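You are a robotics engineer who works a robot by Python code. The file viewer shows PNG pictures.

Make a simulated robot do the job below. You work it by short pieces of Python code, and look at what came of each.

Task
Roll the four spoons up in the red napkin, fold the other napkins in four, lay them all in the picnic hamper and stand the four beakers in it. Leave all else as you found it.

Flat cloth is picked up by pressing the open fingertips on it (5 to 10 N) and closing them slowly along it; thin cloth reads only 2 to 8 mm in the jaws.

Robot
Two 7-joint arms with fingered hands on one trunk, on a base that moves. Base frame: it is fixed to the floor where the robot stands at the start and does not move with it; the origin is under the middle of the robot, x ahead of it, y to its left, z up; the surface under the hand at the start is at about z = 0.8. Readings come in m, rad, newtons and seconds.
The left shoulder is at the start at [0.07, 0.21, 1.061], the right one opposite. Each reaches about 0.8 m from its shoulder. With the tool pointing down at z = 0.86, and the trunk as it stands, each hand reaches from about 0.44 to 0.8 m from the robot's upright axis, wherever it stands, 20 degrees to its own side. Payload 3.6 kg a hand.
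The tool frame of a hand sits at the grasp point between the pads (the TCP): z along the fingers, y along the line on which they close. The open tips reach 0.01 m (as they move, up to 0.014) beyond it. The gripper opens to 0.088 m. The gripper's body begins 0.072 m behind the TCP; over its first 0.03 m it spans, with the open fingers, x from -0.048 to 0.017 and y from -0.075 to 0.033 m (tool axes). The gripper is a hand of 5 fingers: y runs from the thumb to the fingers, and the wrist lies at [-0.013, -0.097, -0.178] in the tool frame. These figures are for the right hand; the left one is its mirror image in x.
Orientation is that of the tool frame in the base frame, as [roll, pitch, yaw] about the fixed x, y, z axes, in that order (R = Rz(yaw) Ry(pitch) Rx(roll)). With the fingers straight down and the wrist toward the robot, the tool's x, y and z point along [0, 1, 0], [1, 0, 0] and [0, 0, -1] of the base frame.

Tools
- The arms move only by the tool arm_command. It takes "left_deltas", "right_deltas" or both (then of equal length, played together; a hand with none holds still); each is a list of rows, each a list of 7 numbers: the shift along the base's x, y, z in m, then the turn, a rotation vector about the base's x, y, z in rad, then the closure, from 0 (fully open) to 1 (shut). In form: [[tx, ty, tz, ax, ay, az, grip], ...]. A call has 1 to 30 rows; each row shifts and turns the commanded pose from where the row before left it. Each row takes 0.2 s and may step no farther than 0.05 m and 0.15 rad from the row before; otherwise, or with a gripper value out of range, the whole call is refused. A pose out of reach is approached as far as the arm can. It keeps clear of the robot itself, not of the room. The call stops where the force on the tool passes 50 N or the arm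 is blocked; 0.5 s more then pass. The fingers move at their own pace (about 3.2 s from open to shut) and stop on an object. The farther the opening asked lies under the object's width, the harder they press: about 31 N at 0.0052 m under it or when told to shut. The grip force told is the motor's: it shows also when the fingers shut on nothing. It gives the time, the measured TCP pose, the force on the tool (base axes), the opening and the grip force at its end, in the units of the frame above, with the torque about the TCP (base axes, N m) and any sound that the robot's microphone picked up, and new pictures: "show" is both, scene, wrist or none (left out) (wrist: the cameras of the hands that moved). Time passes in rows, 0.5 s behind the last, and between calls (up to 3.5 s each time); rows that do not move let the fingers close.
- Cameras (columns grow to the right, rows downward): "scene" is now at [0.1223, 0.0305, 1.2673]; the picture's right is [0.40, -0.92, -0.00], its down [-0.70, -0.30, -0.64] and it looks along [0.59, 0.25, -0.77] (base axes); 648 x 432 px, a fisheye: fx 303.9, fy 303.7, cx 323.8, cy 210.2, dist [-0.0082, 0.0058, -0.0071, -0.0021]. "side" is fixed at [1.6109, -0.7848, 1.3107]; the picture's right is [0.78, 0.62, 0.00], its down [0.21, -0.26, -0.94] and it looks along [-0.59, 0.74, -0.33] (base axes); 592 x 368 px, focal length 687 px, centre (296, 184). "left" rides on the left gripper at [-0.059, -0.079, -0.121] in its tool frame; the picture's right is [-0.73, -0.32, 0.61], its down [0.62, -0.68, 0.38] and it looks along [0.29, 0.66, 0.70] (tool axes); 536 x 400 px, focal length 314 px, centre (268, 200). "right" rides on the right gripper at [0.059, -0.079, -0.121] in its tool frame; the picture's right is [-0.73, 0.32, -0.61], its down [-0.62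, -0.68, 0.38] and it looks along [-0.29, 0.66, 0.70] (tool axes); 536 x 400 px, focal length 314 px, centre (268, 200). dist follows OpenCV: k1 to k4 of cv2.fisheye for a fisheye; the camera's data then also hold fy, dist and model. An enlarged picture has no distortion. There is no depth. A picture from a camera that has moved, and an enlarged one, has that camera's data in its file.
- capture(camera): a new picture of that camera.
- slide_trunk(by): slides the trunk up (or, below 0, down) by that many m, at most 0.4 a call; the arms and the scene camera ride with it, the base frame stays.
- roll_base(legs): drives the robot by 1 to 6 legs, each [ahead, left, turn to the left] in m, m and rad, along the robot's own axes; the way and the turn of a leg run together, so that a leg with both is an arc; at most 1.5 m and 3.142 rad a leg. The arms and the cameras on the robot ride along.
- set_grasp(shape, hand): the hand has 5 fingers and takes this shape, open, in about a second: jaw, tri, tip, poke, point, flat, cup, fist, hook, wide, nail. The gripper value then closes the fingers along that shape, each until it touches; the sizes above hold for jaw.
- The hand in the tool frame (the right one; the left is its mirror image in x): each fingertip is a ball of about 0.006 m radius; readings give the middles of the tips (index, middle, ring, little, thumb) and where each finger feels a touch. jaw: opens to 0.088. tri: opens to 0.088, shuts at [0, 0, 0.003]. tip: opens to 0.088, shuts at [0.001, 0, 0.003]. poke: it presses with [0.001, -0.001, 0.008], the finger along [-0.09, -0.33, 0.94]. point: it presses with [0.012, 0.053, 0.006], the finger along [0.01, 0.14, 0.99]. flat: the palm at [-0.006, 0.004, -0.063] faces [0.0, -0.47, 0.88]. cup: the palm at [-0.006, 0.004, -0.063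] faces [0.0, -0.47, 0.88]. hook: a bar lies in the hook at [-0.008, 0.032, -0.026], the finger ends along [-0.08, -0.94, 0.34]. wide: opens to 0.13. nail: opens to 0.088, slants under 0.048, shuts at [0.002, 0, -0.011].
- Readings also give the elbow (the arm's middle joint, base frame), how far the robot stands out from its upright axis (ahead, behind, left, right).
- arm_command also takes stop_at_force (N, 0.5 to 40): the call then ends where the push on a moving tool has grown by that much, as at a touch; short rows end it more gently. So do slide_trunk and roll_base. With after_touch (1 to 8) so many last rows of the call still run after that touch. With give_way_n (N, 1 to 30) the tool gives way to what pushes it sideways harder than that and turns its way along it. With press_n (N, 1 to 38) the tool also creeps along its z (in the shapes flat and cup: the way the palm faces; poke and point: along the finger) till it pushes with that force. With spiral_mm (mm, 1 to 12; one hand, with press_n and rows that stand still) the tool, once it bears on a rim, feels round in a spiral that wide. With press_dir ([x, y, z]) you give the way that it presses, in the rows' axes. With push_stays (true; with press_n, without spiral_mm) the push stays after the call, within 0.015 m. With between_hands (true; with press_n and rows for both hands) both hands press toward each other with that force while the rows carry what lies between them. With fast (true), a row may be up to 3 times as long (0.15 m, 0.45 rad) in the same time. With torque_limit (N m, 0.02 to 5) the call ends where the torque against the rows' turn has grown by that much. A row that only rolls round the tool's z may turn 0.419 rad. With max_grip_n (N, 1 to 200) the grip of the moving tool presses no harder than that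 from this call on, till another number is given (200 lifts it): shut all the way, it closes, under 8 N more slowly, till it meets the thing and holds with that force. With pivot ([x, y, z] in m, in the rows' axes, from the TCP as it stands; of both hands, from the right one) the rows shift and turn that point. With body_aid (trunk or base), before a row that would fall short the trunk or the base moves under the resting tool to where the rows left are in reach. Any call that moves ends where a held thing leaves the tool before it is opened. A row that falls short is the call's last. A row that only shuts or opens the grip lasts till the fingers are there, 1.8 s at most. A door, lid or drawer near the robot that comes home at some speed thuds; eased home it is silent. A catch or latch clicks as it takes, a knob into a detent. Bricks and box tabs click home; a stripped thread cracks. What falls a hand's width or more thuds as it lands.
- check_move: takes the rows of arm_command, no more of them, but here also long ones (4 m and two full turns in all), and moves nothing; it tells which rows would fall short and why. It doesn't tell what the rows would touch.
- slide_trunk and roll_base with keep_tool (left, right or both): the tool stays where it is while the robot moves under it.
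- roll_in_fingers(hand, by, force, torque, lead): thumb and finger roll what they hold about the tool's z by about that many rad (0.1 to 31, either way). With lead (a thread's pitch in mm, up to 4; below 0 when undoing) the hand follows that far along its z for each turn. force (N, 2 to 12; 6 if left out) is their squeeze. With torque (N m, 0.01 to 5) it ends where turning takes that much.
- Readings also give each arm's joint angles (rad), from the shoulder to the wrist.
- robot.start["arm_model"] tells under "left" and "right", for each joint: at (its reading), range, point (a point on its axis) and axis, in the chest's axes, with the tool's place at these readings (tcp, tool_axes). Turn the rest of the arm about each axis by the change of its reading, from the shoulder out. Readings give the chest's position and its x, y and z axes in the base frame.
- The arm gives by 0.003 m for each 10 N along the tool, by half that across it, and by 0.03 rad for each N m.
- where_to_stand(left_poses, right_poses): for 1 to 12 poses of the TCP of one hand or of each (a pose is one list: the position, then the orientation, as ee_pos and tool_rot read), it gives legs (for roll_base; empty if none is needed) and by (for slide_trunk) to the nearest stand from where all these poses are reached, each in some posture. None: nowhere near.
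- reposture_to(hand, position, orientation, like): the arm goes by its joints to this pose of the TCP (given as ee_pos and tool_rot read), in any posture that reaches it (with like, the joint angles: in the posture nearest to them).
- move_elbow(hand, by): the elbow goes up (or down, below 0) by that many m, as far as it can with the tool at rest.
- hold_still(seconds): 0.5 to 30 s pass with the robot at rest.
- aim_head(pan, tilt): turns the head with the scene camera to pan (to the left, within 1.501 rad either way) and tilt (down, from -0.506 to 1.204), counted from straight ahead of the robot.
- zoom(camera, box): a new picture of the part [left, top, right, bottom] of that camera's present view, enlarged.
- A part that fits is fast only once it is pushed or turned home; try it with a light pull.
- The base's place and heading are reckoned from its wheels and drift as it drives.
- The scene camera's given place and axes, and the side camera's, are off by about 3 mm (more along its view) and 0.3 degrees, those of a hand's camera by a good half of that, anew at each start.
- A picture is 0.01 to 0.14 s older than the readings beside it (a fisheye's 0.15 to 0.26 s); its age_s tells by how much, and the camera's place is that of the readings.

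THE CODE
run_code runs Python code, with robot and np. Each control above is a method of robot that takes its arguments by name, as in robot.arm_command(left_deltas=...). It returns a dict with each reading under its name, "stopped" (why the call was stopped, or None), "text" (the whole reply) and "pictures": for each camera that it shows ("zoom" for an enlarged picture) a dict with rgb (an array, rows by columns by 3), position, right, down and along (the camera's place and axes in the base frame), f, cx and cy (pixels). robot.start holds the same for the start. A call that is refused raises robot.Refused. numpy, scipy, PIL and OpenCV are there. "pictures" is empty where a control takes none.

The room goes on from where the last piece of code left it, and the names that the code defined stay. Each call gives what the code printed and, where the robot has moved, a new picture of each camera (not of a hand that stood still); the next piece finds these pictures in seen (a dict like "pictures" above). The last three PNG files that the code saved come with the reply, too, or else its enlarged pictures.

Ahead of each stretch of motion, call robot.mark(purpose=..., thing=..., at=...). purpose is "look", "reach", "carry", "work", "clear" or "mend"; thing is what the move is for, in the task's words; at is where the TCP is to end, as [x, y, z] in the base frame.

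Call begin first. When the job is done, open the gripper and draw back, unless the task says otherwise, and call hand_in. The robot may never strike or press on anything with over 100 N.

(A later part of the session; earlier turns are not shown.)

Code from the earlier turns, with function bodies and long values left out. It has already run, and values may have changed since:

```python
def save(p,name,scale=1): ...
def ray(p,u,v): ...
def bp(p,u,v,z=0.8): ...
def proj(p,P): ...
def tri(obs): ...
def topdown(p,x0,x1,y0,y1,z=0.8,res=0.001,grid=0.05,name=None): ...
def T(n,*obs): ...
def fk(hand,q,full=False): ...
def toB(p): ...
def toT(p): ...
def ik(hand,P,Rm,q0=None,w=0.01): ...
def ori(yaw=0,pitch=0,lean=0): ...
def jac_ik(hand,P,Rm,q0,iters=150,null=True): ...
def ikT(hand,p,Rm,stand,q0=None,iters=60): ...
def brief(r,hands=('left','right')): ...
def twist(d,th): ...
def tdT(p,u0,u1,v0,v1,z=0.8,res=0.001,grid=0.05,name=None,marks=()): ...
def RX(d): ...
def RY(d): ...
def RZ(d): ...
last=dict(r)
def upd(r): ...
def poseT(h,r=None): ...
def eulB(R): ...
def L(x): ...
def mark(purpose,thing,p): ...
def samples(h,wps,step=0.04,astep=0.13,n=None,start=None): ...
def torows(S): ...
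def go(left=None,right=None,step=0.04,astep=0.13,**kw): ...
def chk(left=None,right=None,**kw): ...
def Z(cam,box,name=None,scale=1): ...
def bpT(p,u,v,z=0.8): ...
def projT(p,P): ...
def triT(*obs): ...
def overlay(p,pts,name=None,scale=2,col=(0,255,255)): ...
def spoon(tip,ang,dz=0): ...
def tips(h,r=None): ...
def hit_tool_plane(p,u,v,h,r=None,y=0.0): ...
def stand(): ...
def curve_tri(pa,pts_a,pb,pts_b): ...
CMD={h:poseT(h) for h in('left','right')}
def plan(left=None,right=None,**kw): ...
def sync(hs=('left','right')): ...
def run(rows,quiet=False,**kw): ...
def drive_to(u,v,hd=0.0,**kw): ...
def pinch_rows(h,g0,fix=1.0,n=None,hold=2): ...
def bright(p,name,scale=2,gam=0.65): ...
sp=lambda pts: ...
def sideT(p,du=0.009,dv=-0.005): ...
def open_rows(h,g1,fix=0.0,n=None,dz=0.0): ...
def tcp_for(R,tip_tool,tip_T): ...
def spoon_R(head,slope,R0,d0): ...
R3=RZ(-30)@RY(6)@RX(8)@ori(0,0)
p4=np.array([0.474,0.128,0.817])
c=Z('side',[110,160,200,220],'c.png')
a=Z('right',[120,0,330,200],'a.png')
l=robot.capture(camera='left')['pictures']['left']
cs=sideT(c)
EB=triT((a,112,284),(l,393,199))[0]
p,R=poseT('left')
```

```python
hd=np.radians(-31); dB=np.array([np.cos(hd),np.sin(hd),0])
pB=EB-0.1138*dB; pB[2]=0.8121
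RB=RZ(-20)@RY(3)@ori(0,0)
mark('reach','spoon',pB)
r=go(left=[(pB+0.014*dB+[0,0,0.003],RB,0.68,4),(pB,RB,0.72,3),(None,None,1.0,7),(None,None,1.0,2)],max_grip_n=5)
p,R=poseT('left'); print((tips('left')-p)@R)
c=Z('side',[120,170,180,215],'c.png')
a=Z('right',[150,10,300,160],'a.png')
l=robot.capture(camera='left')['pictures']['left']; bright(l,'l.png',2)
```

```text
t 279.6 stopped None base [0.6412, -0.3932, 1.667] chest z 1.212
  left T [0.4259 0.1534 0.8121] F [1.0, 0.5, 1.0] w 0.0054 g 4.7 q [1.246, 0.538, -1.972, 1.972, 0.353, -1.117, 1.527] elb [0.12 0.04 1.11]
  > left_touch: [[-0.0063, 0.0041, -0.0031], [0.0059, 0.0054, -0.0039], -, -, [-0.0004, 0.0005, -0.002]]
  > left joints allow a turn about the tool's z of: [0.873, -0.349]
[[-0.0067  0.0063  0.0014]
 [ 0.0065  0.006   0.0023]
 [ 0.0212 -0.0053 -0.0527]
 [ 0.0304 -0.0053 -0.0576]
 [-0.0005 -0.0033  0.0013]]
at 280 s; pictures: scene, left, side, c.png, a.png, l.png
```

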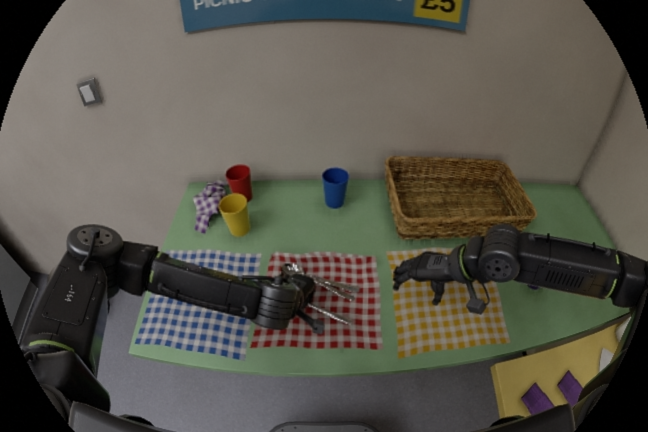

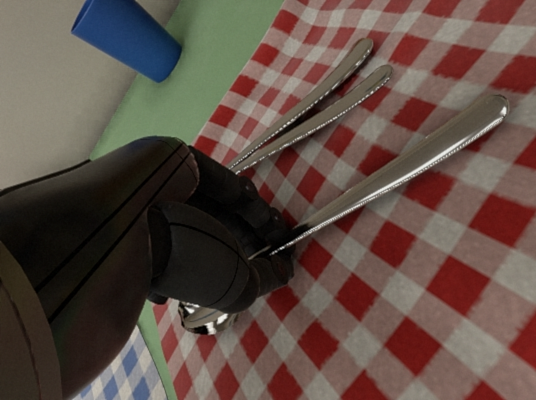

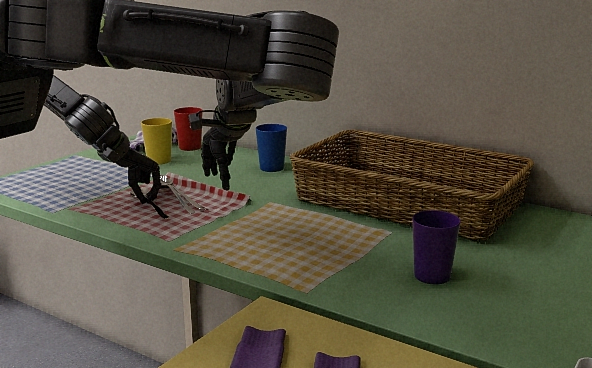

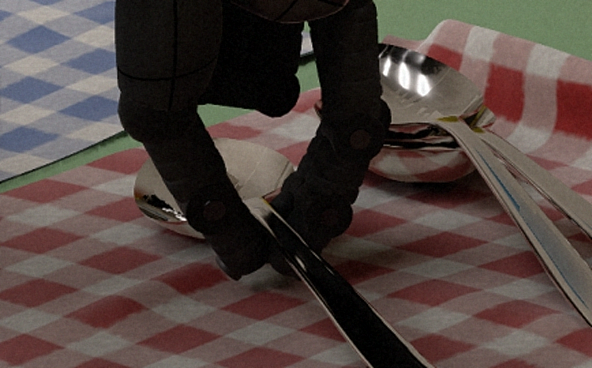

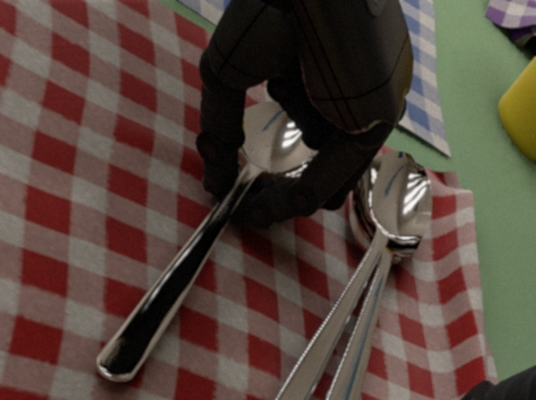

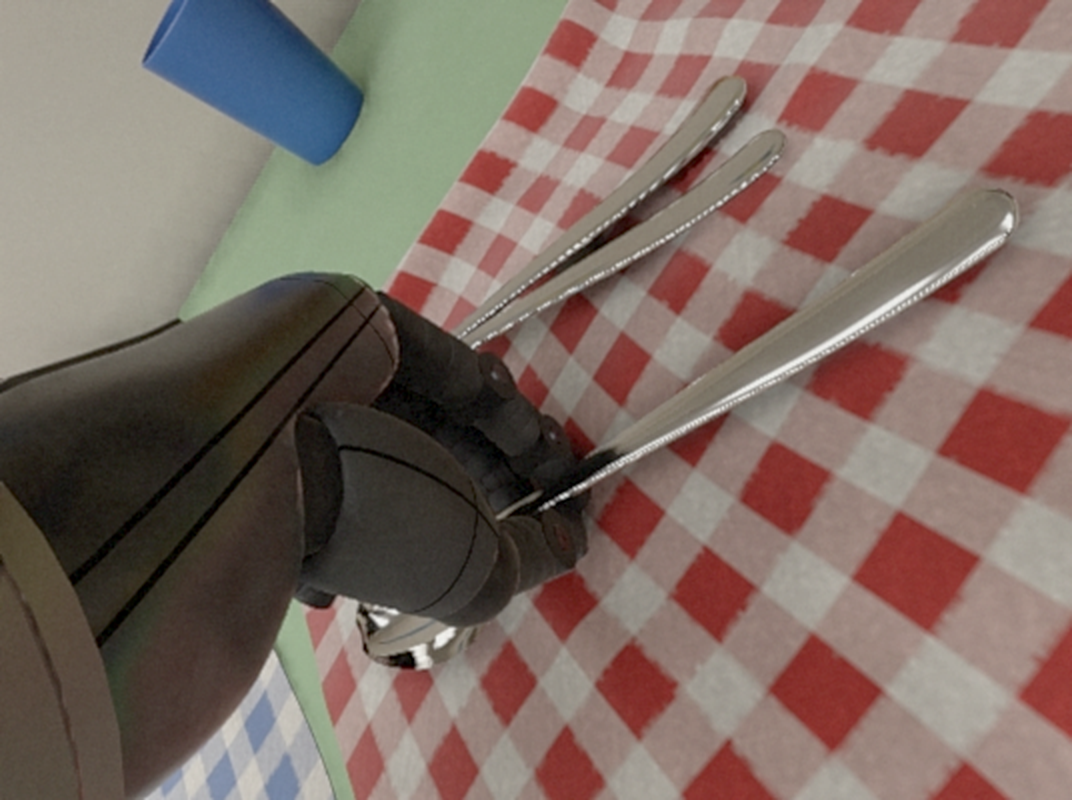

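```python
p,R=CMD['left']
mark('carry','spoon',p+[0.002,0.003,0.034])
r=go(left=[(p+[0.002,0.003,0.034],None,1.0,6)])
p,R=poseT('left'); print((tips('left')-p)@R)
c=Z('side',[115,160,195,215],'c.png')
a=Z('right',[130,0,320,160],'a.png')
b=Z('scene',[265,245,365,345],'b.png')
```

```text
t 281.3 stopped None base [0.6412, -0.3932, 1.667] chest z 1.2118
  left T [0.4276 0.1565 0.8467] F [1.0, 0.3, -0.1] w 0.0046 g 2.6 q [1.323, 0.555, -1.948, 2.042, 0.436, -1.159, 1.503] elb [0.12 0.05 1.13]
  > left_touch: [-, [0.0087, 0.0032, -0.0015], -, -, -]
  > left joints allow a turn about the tool's z of: [0.873, -1.92]
[[-0.0075  0.006   0.0029]
 [ 0.0069  0.0067  0.0022]
 [ 0.021  -0.0044 -0.0511]
 [ 0.0307 -0.0053 -0.0565]
 [-0.     -0.0038  0.0011]]
at 281 s; pictures: scene, left, side, c.png, a.png, b.png
```

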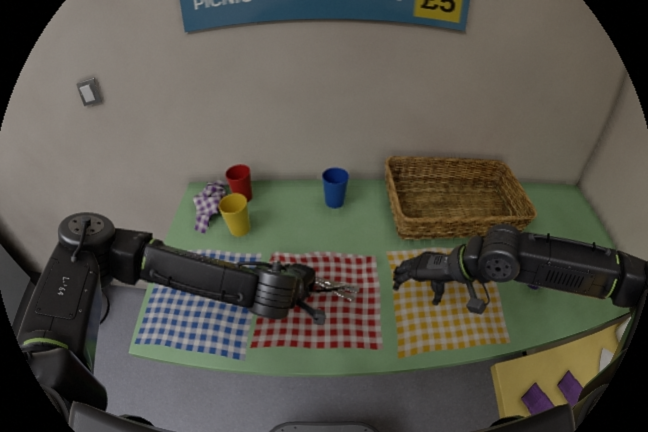

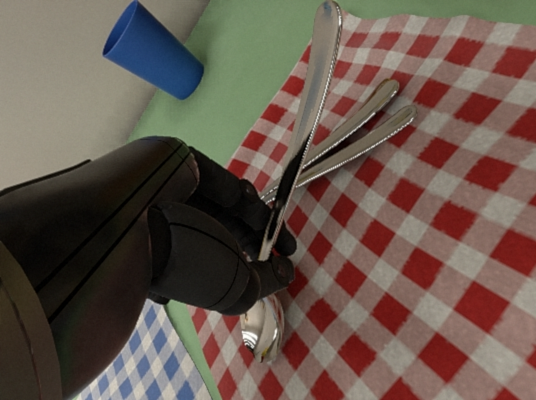

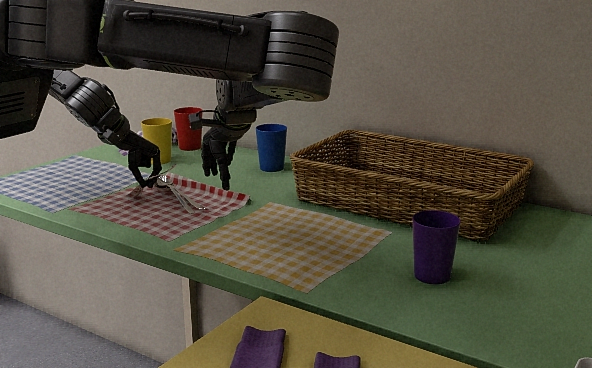

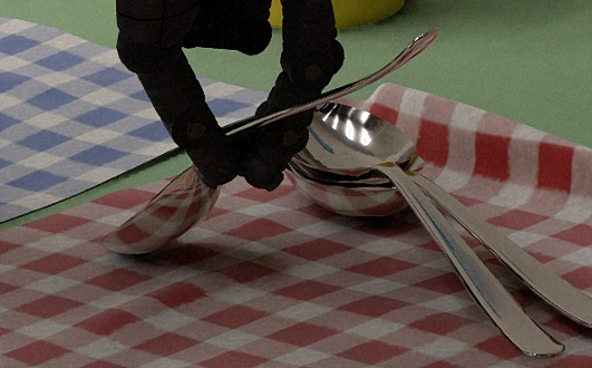

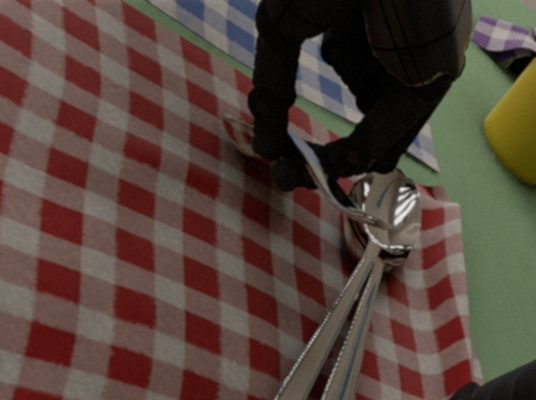

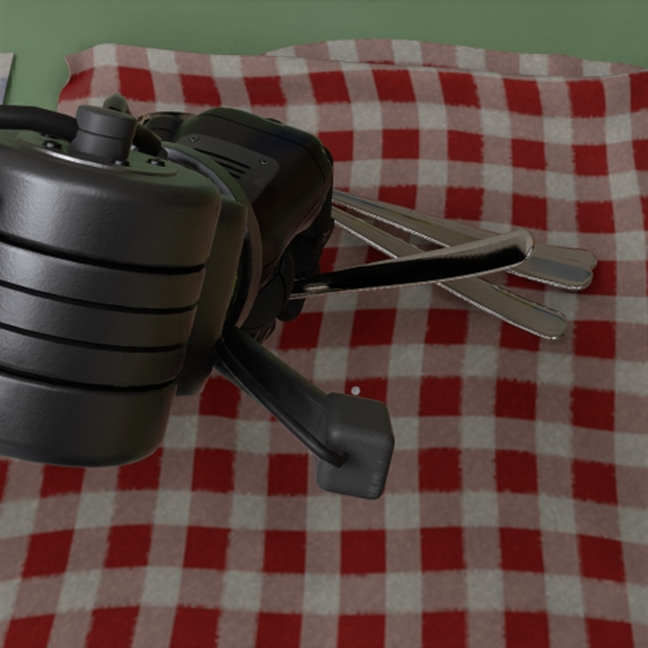

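```python
pB2=pB+[0,0,0.0]; 
mark('mend','spoon',pB2)
r=go(left=[(pB2+[0,0,0.002],RB,1.0,5),(pB2,None,0.8,4)])
c=Z('side',[120,170,180,215],'c.png')
a=Z('right',[150,10,300,160],'a.png')
l=robot.capture(camera='left')['pictures']['left']; bright(l,'l.png',2)
```

```text
t 283.6 stopped None base [0.6412, -0.3932, 1.667] chest z 1.2119
  left T [0.4258 0.1532 0.813 ] F [1.2, -0.2, 0.9] w 0.0189 g 0.1 q [1.26, 0.536, -1.984, 1.976, 0.356, -1.115, 1.538] elb [0.12 0.04 1.12]
  > left joints allow a turn about the tool's z of: [0.873, -0.349]
at 284 s; pictures: scene, left, side, c.png, a.png, l.png
```

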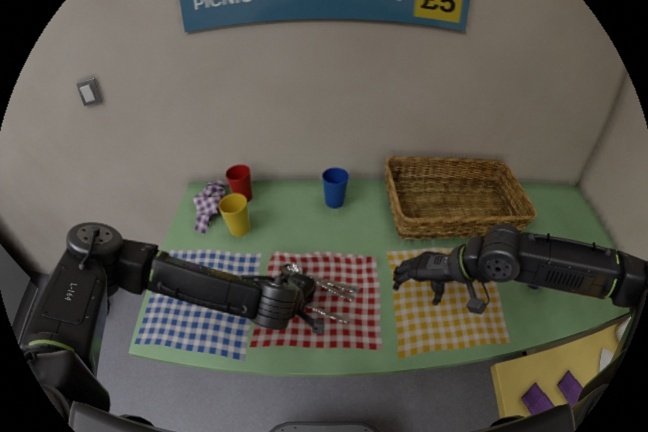

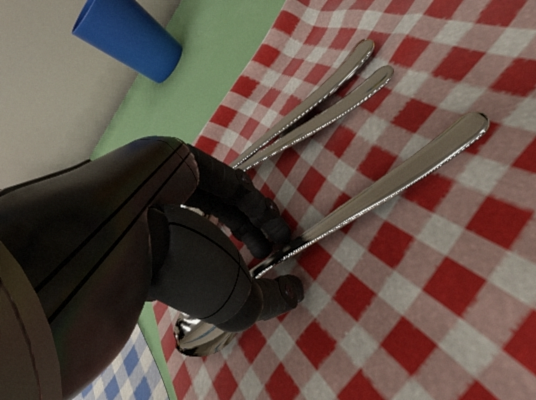

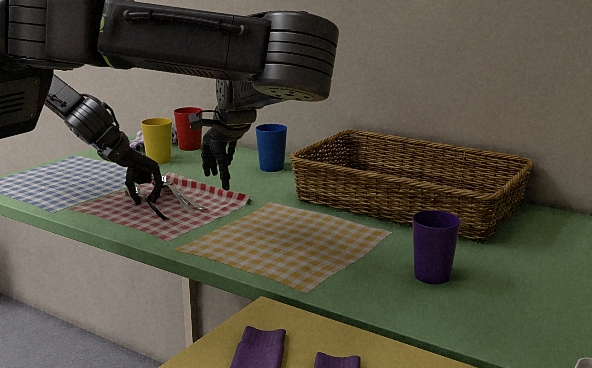

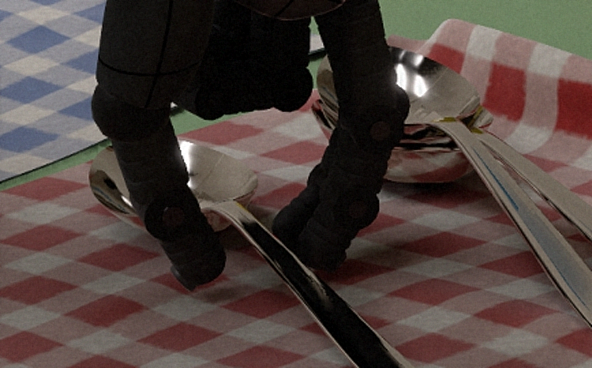

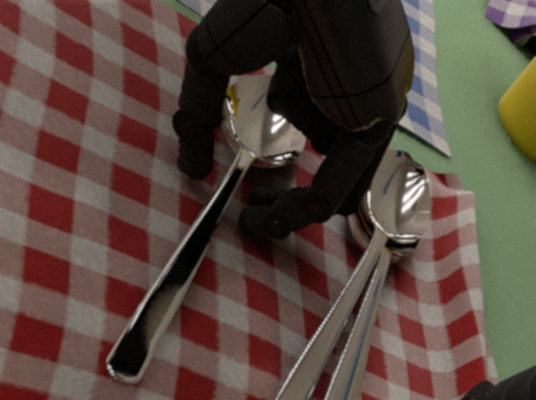

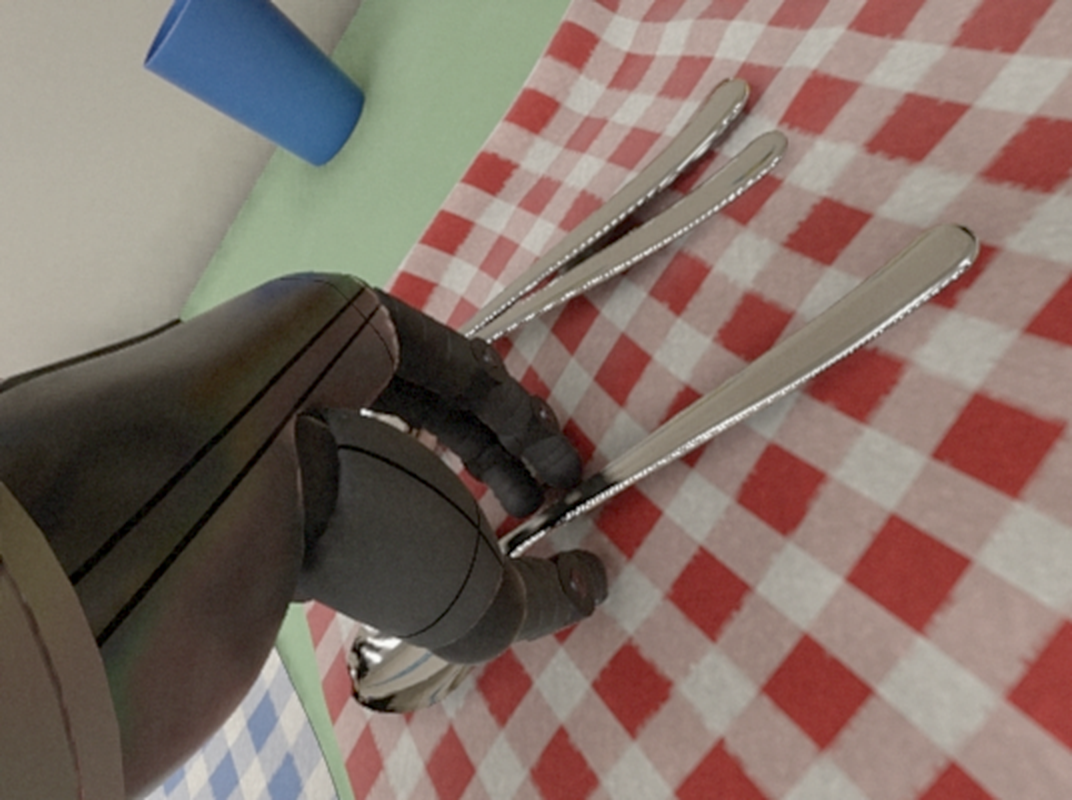

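```python
cs=sideT(c)
EB,res=triT((a,122,380),(l,486,116)); print('end',EB,res)
JB,res=triT((a,245,157),(cs,230,205)); print('J',JB,res)
d=EB-JB; print(np.linalg.norm(d),np.degrees(np.arctan2(d[1],d[0])))
print('tip',triT((a,272,66),(l,177,345)), bpT(l,177,345,0.815))
p,R=poseT('left'); print((tips('left')-p)@R)
print('neck',[np.round(bpT(l,280,258,z),4) for z in (0.814,0.817)],[np.round(bpT(a,228,190,z),4) for z in (0.814,0.817)])
```

```text
end [0.5257 0.1156 0.8008] [0. 0.]
J [0.418  0.1539 0.8204] [0.0003 0.0003]
0.11592458332159683 -19.545881460909584
tip (array([0.3624, 0.1653, 0.8265]), array([0.0009, 0.0009])) [0.3504 0.1785 0.815 ]
[[-0.0078  0.0152  0.0026]
 [ 0.0069  0.0157  0.0029]
 [ 0.0214 -0.0058 -0.0462]
 [ 0.0292 -0.0069 -0.0516]
 [-0.0009 -0.0151  0.0017]]
neck [array([0.4281, 0.1523, 0.814 ]), array([0.4289, 0.1499, 0.817 ])] [array([0.433 , 0.1492, 0.814 ]), array([0.4365, 0.1476, 0.817 ])]
at 284 s; pictures: none, as the robot has not moved
```

```python
pB=np.array([0.4215,0.1538,0.8116]); RB=RZ(-18)@RY(3)@ori(0,0)
mark('reach','spoon',pB)
r=go(left=[(pB,RB,0.82,2),(None,None,0.975,4),(None,None,0.975,2)],max_grip_n=5)
p,R=poseT('left'); print((tips('left')-p)@R)
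c=Z('side',[120,170,180,215],'c.png')
a=Z('right',[150,10,300,160],'a.png')
l2=Z('left',[210,190,350,310],'l2.png'); bright(l2,'l2.png',1.5,0.5)
```

```text
t 287.1 stopped None base [0.6412, -0.3932, 1.667] chest z 1.2119
  left T [0.4212 0.1532 0.8119] F [1.2, 0.4, 1.1] w 0.0041 g 5.0 q [1.251, 0.543, -1.979, 1.979, 0.353, -1.134, 1.553] elb [0.12 0.04 1.11]
  > left joints allow a turn about the tool's z of: [1.047, -0.349]
[[-0.0067  0.0057  0.0027]
 [ 0.0069  0.0063  0.0028]
 [ 0.0215 -0.0055 -0.0495]
 [ 0.0301 -0.0067 -0.0548]
 [-0.0001 -0.0065  0.002 ]]
at 288 s; pictures: scene, left, side, c.png, a.png, l2.png
```

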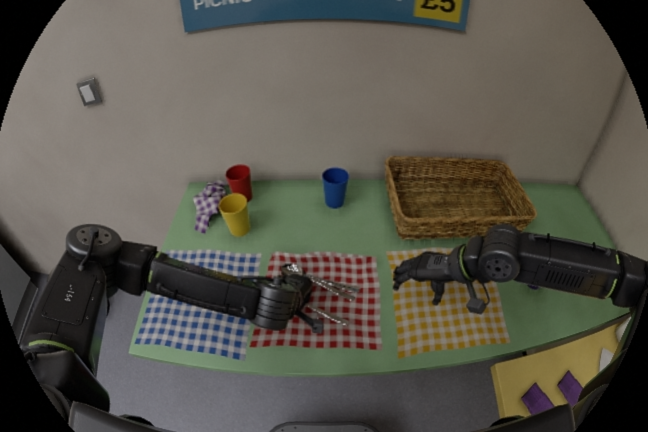

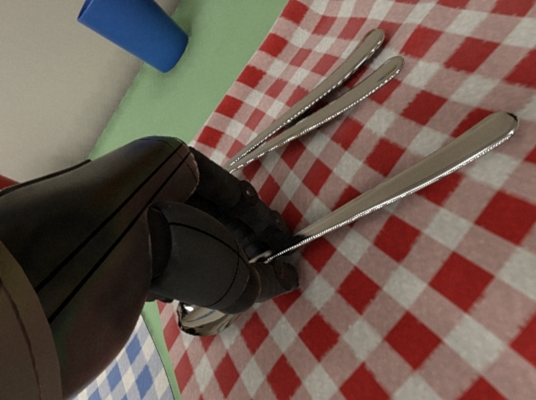

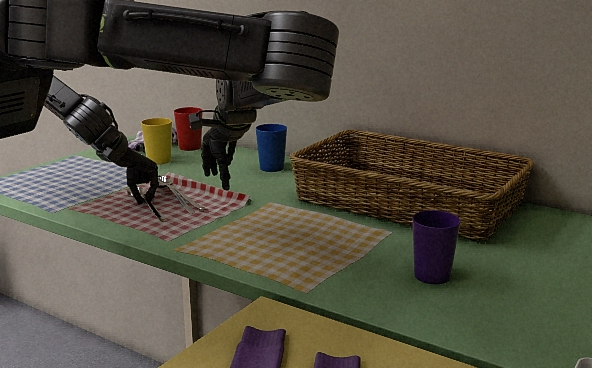

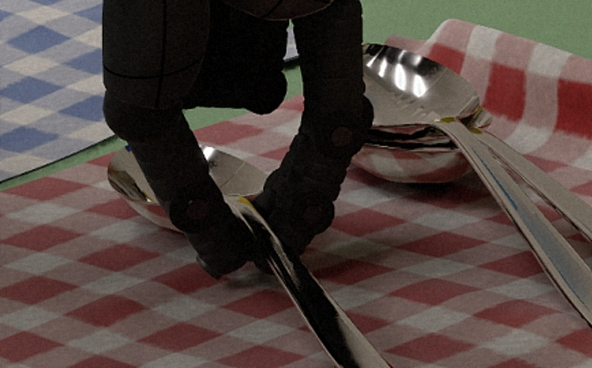

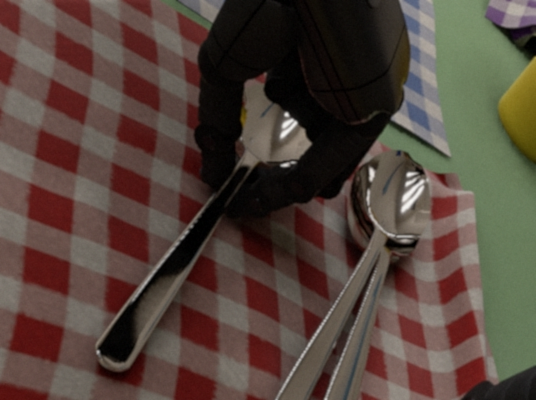

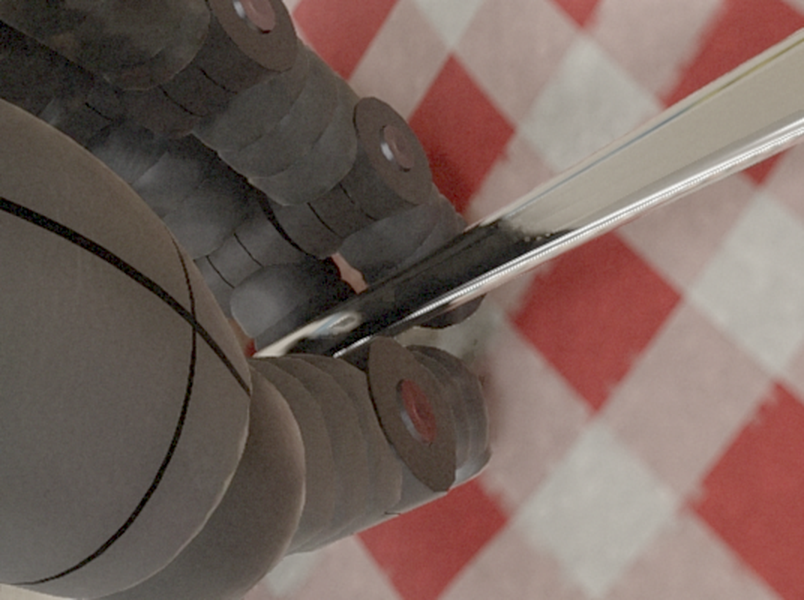

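```python
p,R=CMD['left']
mark('carry','spoon',p+[0,0,0.02])
r=go(left=[(p+[0.0,0.0,0.018],RZ(-18)@RY(6)@ori(0,0),0.975,4)])
p,R=poseT('left'); print((tips('left')-p)@R)
c=Z('side',[115,165,185,215],'c.png')
a=Z('right',[130,0,320,160],'a.png')
```

```text
t 288.3 stopped stopped in row 2 (left hand): the held thing left the tool; the commanded pose is now the measured one base [0.6412, -0.3932, 1.667] chest z 1.2119
  left T [0.4214 0.1532 0.8164] F [0.7, 0.1, 0.6] w 0.0 g 0.1 q [1.258, 0.541, -1.976, 1.99, 0.354, -1.154, 1.55] elb [0.12 0.04 1.12]
  > left joints allow a turn about the tool's z of: [1.047, -1.745]
  > stopped in row 2 (left hand): the held thing left the tool; the commanded pose is now the measured one
[[-0.0065  0.0063  0.004 ]
 [ 0.0075  0.0078  0.0044]
 [ 0.0207 -0.0058 -0.0468]
 [ 0.0314 -0.0063 -0.0524]
 [-0.0004 -0.0091  0.0024]]
at 289 s; pictures: scene, left, side, c.png, a.png
```

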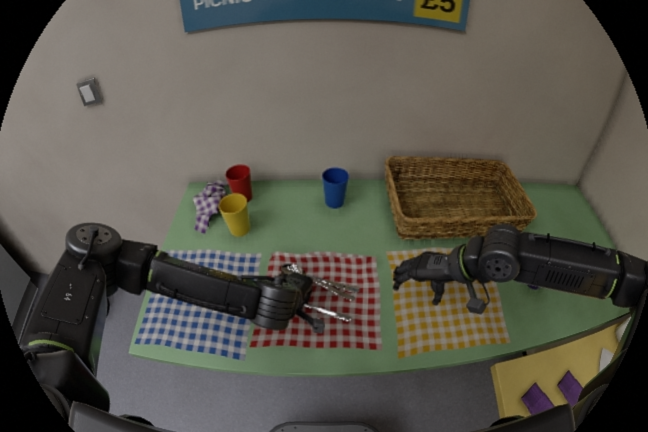

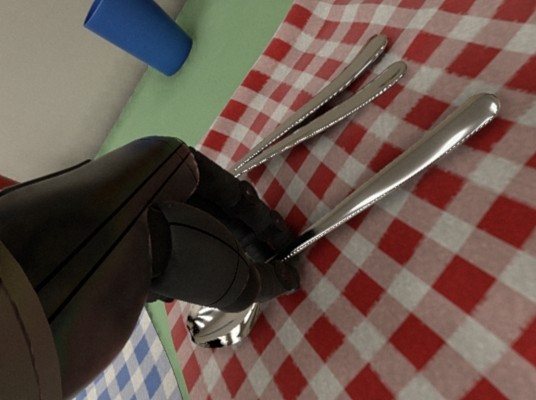

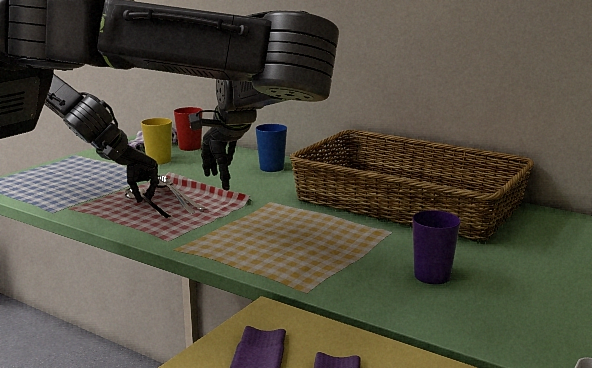

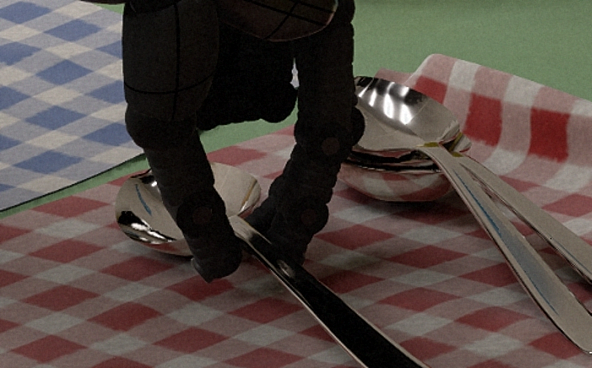

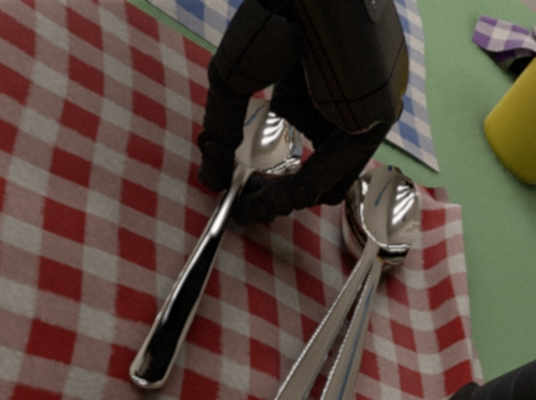

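```python
pB=np.array([0.4215,0.1534,0.8111]); RB=RZ(-18)@RY(3)@ori(0,0)
mark('mend','spoon',pB)
r=go(left=[(pB,RB,0.975,2),(None,None,1.0,1),(None,None,1.0,4)],max_grip_n=1)
p,R=poseT('left'); print((tips('left')-p)@R)
c=Z('side',[120,170,180,215],'c.png')
a=Z('right',[150,10,300,160],'a.png')
l2=Z('left',[210,190,350,310],'l2.png'); bright(l2,'l2.png',1.5,0.5)
```

```text
t 290.6 stopped None base [0.6412, -0.3932, 1.667] chest z 1.2119
  left T [0.4212 0.153  0.8116] F [1.3, 0.2, 1.2] w 0.0 g 0.8 q [1.246, 0.543, -1.976, 1.979, 0.34, -1.141, 1.555] elb [0.12 0.04 1.11]
  > left_touch: [[-0.0074, 0.0024, -0.0031], [0.0064, 0.0042, -0.0002], -, -, [-0.0009, -0.0011, -0.0023]]
  > left joints allow a turn about the tool's z of: [1.047, -0.349]
[[-0.0079  0.004   0.0045]
 [ 0.0065  0.0034  0.0039]
 [ 0.0207 -0.006  -0.0475]
 [ 0.0305 -0.0069 -0.053 ]
 [ 0.0004 -0.0052  0.0035]]
at 291 s; pictures: scene, left, side, c.png, a.png, l2.png
```

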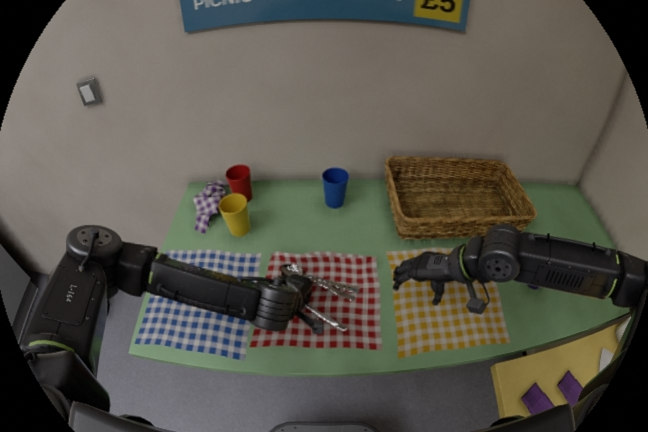

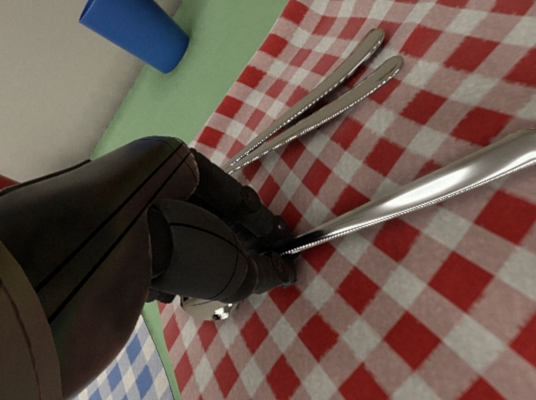

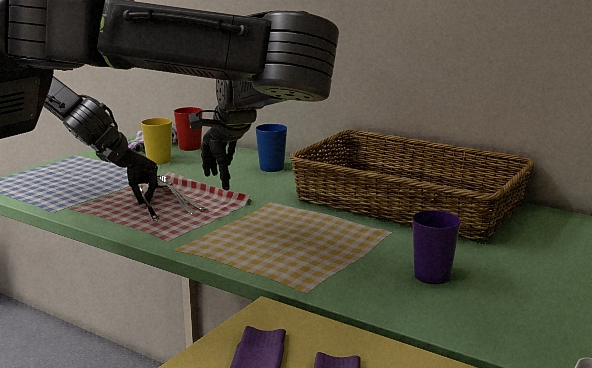

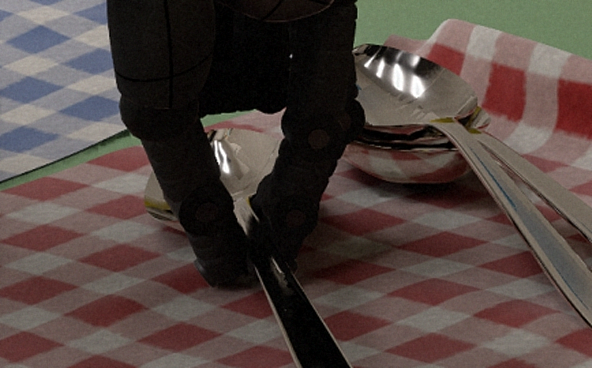

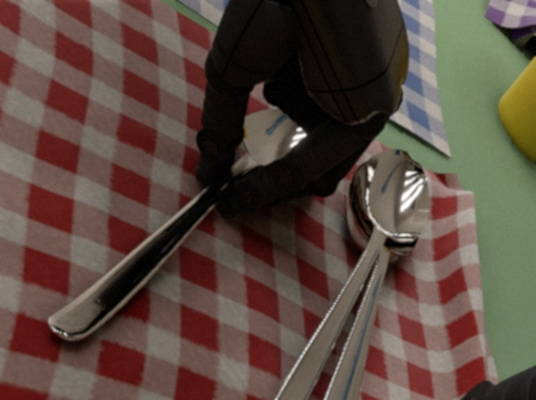

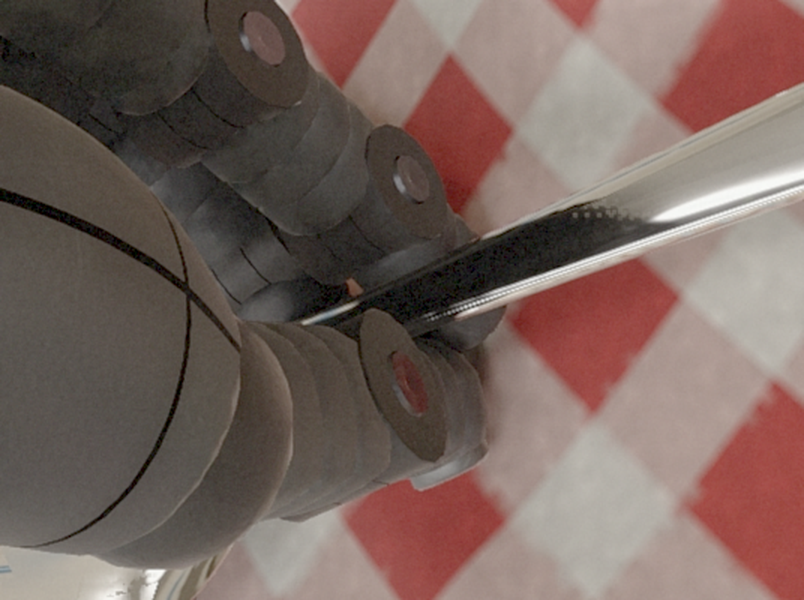

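```python
p,R=CMD['left']
mark('carry','spoon',p+[0.002,0,0.034])
r=go(left=[(p+[0.002,0.0,0.034],RZ(-14)@RY(6)@ori(0,0),1.0,7)])
p,R=poseT('left'); print((tips('left')-p)@R)
c=Z('side',[115,160,195,215],'c.png')
a=Z('right',[130,0,320,160],'a.png')
b=Z('scene',[265,245,365,345],'b.png')
```

```text
t 292.7 stopped None base [0.6412, -0.3932, 1.667] chest z 1.2119
  left T [0.4238 0.1529 0.8455] F [1.0, -0.3, -0.2] w 0.0 g 0.5 q [1.29, 0.518, -1.927, 2.046, 0.422, -1.307, 1.566] elb [0.13 0.05 1.13]
  > left_touch: [-, [0.0065, 0.0027, -0.0006], -, -, -]
  > left joints allow a turn about the tool's z of: [1.047, -1.745]
[[-0.0079  0.004   0.0045]
 [ 0.0065  0.0034  0.0039]
 [ 0.0207 -0.006  -0.0475]
 [ 0.0305 -0.0069 -0.053 ]
 [ 0.0004 -0.0052  0.0035]]
at 293 s; pictures: scene, left, side, c.png, a.png, b.png
```

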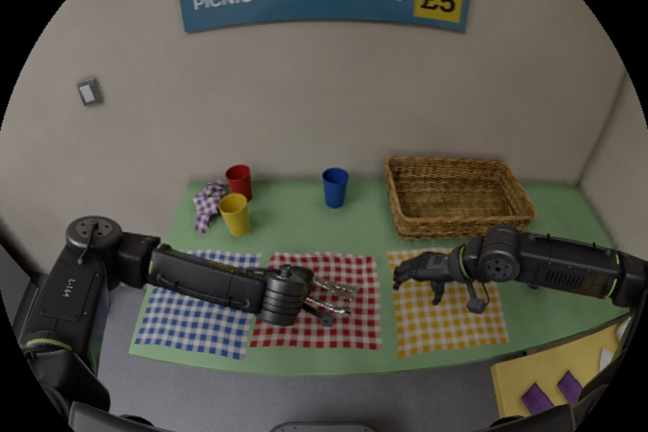

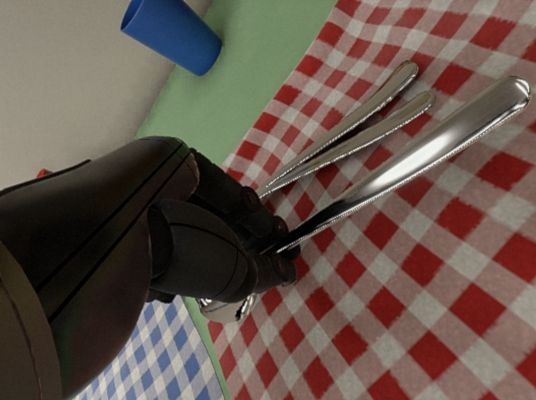

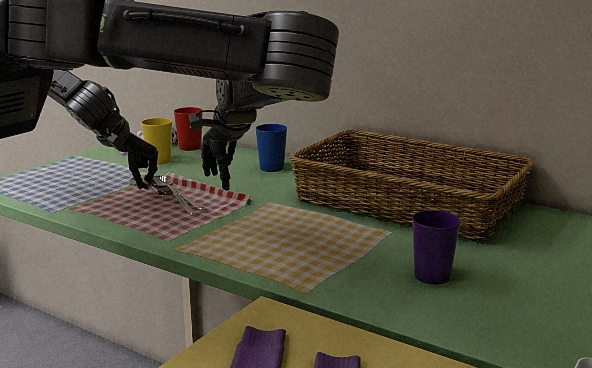

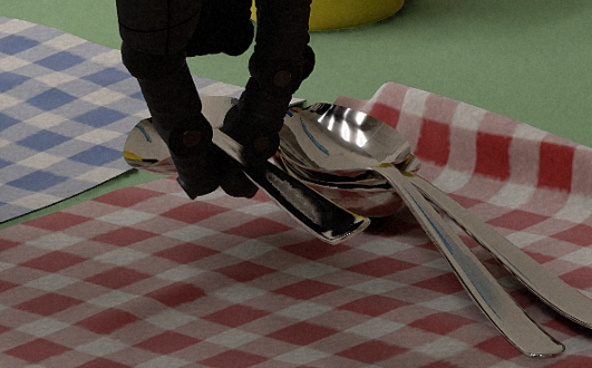

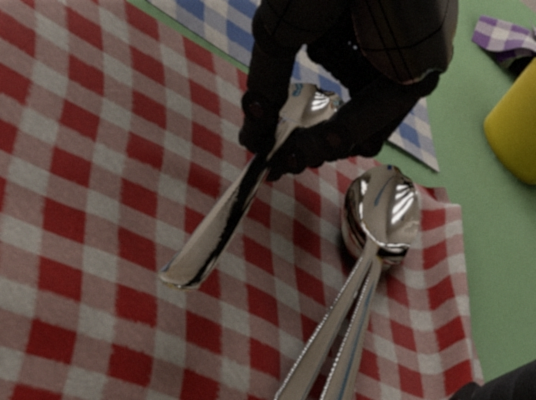

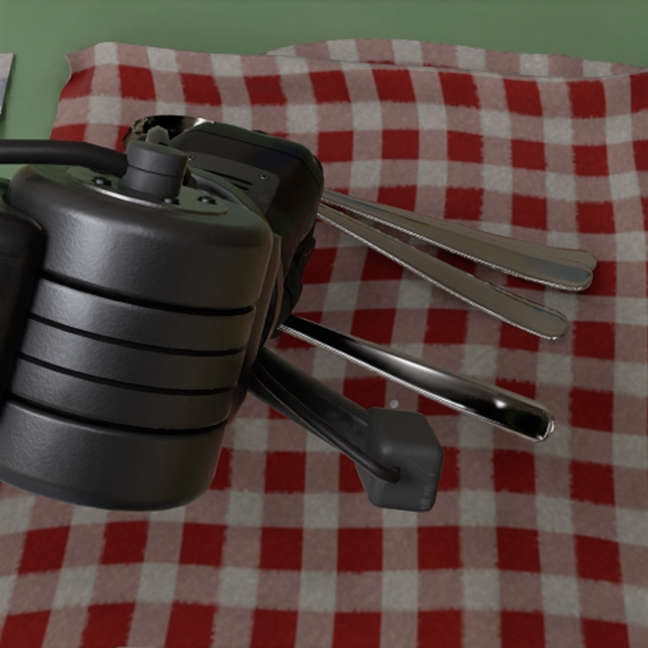

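```python
cs=sideT(c); l=robot.capture(camera='left')['pictures']['left']
E,res=triT((a,177,288),(b,553,430),(cs,351,233),(l,528,85)); print('B end',E,res)
J,res=triT((a,287,124),(cs,212,133)); print('B neck',J,res)
d=(E-J)/np.linalg.norm(E-J); print(np.linalg.norm(E-J),np.degrees(np.arctan2(d[1],d[0])),np.degrees(np.arcsin(d[2])))
print('stack J',triT((a,374,243),(cs,388,168)))
print('ends',triT((b,590,280),(l,417,66)),triT((b,568,329),(l,434,97)))
print('stack tip',triT((a,388,166),(b,128,140)), bpT(b,128,140,0.826))
print(poseT('left')[0])
```

```text
B end [0.527  0.1061 0.857 ] [0.0017 0.0021 0.0012 0.0007]
B neck [0.4247 0.1525 0.8548] [0.0005 0.0005]
0.11228845598714998 -24.371586998952875 1.1514330337748007
stack J (array([0.4335, 0.2155, 0.8274]), array([0.001, 0.001]))
ends (array([0.5497, 0.1864, 0.8077]), array([0.0005, 0.0005])) (array([0.5411, 0.1728, 0.7952]), array([0.0008, 0.0008]))
stack tip (array([0.3684, 0.236 , 0.8243]), array([0.0018, 0.0018])) [0.3688 0.237  0.826 ]
[0.4238 0.1529 0.8455]
at 293 s; pictures: none, as the robot has not moved
```

```python
p,R=CMD['left']; pm,Rm=poseT('left')
JB_tool=Rm.T@(E-0.1215*d-pm); dB_tool=Rm.T@d
Rn=RZ(12.5)@R
pt=np.array([0.4318,0.218,0])-Rn@JB_tool; pt[2]=0.839
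print(pt,JB_tool,ikT('left',pt,Rn,stand(),np.array(last['left_joint angles'])))
mark('carry','spoon',pt)
r=go(left=[((p+pt)/2*[1,1,0]+[0,0,0.854],RZ(6)@R,1.0,5),(pt+[0,-0.002,0.012],Rn,1.0,5),(pt,Rn,1.0,4)])
c=Z('side',[135,160,215,220],'c.png')
a=Z('right',[200,40,350,210],'a.png')
```

```text
[0.4399 0.2164 0.839 ] [ 0.009   0.0014 -0.0082] (array([ 1.5344,  0.248 , -2.1776,  1.744 ,  0.6884, -1.159 ,  1.8529]), np.float64(0.0), np.float64(0.0), np.float64(0.25), array([0.2057, 0.0861, 1.1848]))
t 295.9 stopped None base [0.6412, -0.3932, 1.667] chest z 1.2121
  left T [0.4405 0.2161 0.8397] F [0.9, -0.1, -0.8] w 0.0 g 0.8 q [1.428, 0.316, -2.035, 1.754, 0.621, -1.246, 1.744] elb [0.19 0.08 1.16]
  > left_touch: [-, [0.0053, 0.0034, -0.0008], -, -, -]
  > left joints allow a turn about the tool's z of: [1.047, -1.396]
at 296 s; pictures: scene, left, side, c.png, a.png
```

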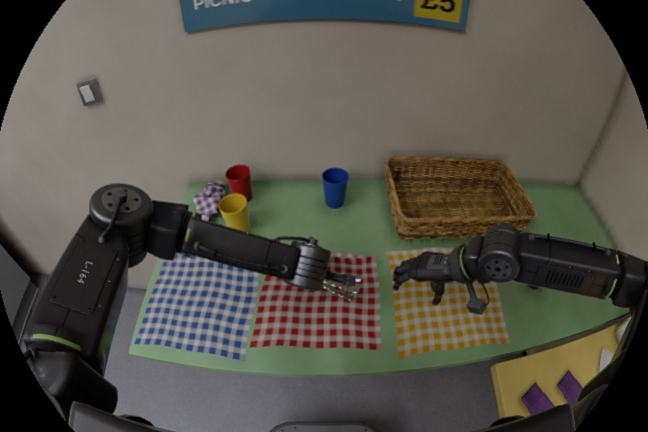

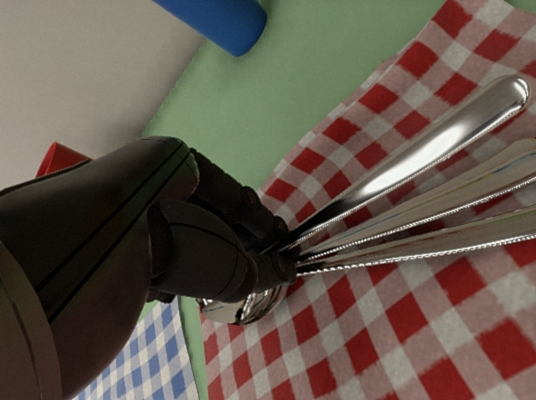

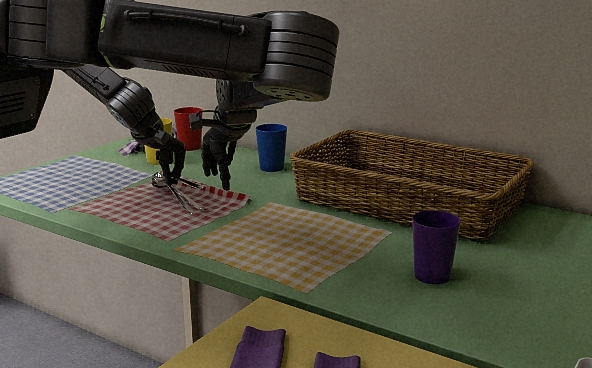

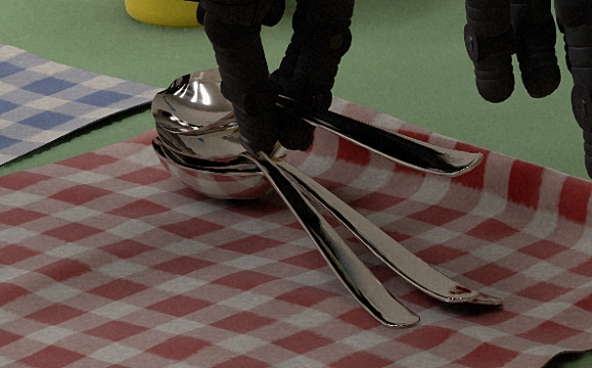

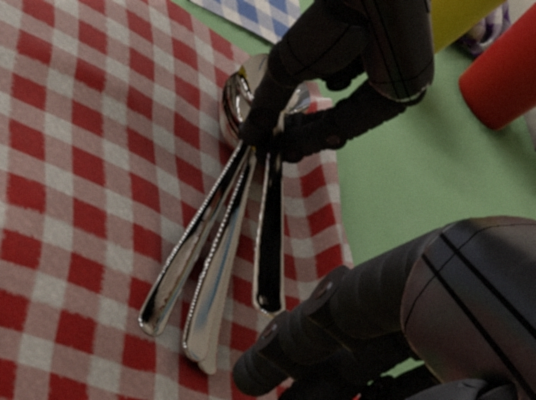

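```python
p,R=CMD['left']
mark('clear','spoon',p+[0.003,0,0])
r=go(left=[(None,None,0.88,5),(p+[0,0,-0.001],None,0.76,5),(p+[0.003,0,0.001],None,0.6,3)],max_grip_n=5)
c=Z('side',[135,160,215,220],'c.png')
a=Z('right',[200,40,350,210],'a.png')
```

```text
t 301.3 stopped None base [0.6412, -0.3932, 1.667] chest z 1.2121
  left T [0.443  0.216  0.8402] F [0.7, -0.5, 0.2] w 0.0311 g 0.1 q [1.426, 0.309, -2.032, 1.751, 0.623, -1.25, 1.742] elb [0.19 0.08 1.16]
  > left joints allow a turn about the tool's z of: [1.047, -1.396]
at 301 s; pictures: scene, left, side, c.png, a.png
```

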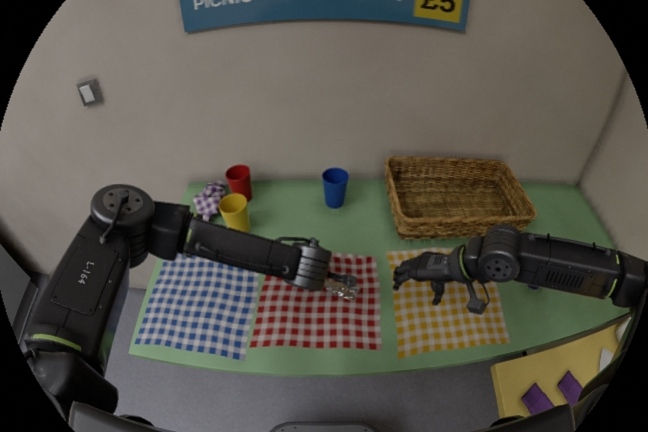

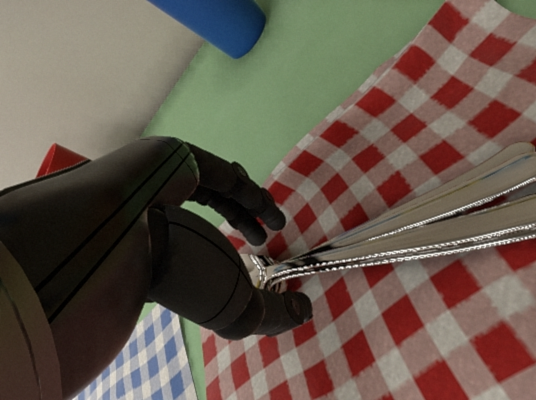

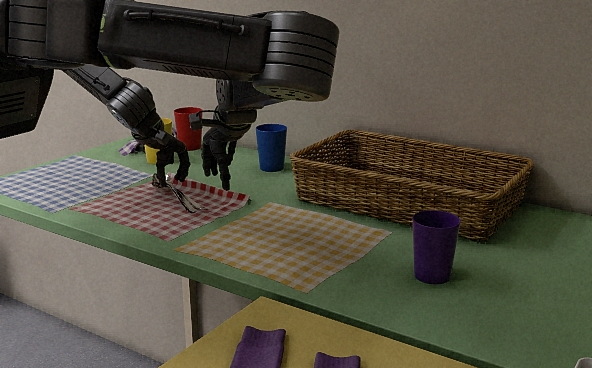

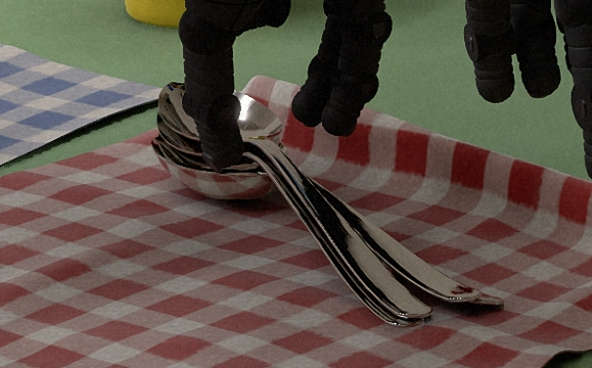

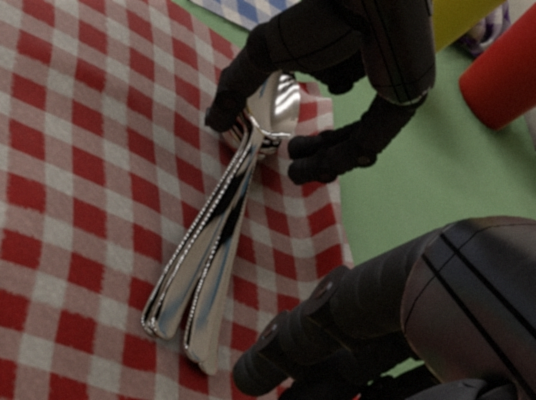

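```python
im=tdT(b,0.30,0.64,0.10,0.34,z=0.803,res=0.0004,name='td.png')
c=Z('side',[150,160,260,225],'c.png',1.5)
a=Z('right',[250,0,420,260],'a.png',1.5)
```

```text
at 301 s; pictures: td.png, c.png, a.png
```

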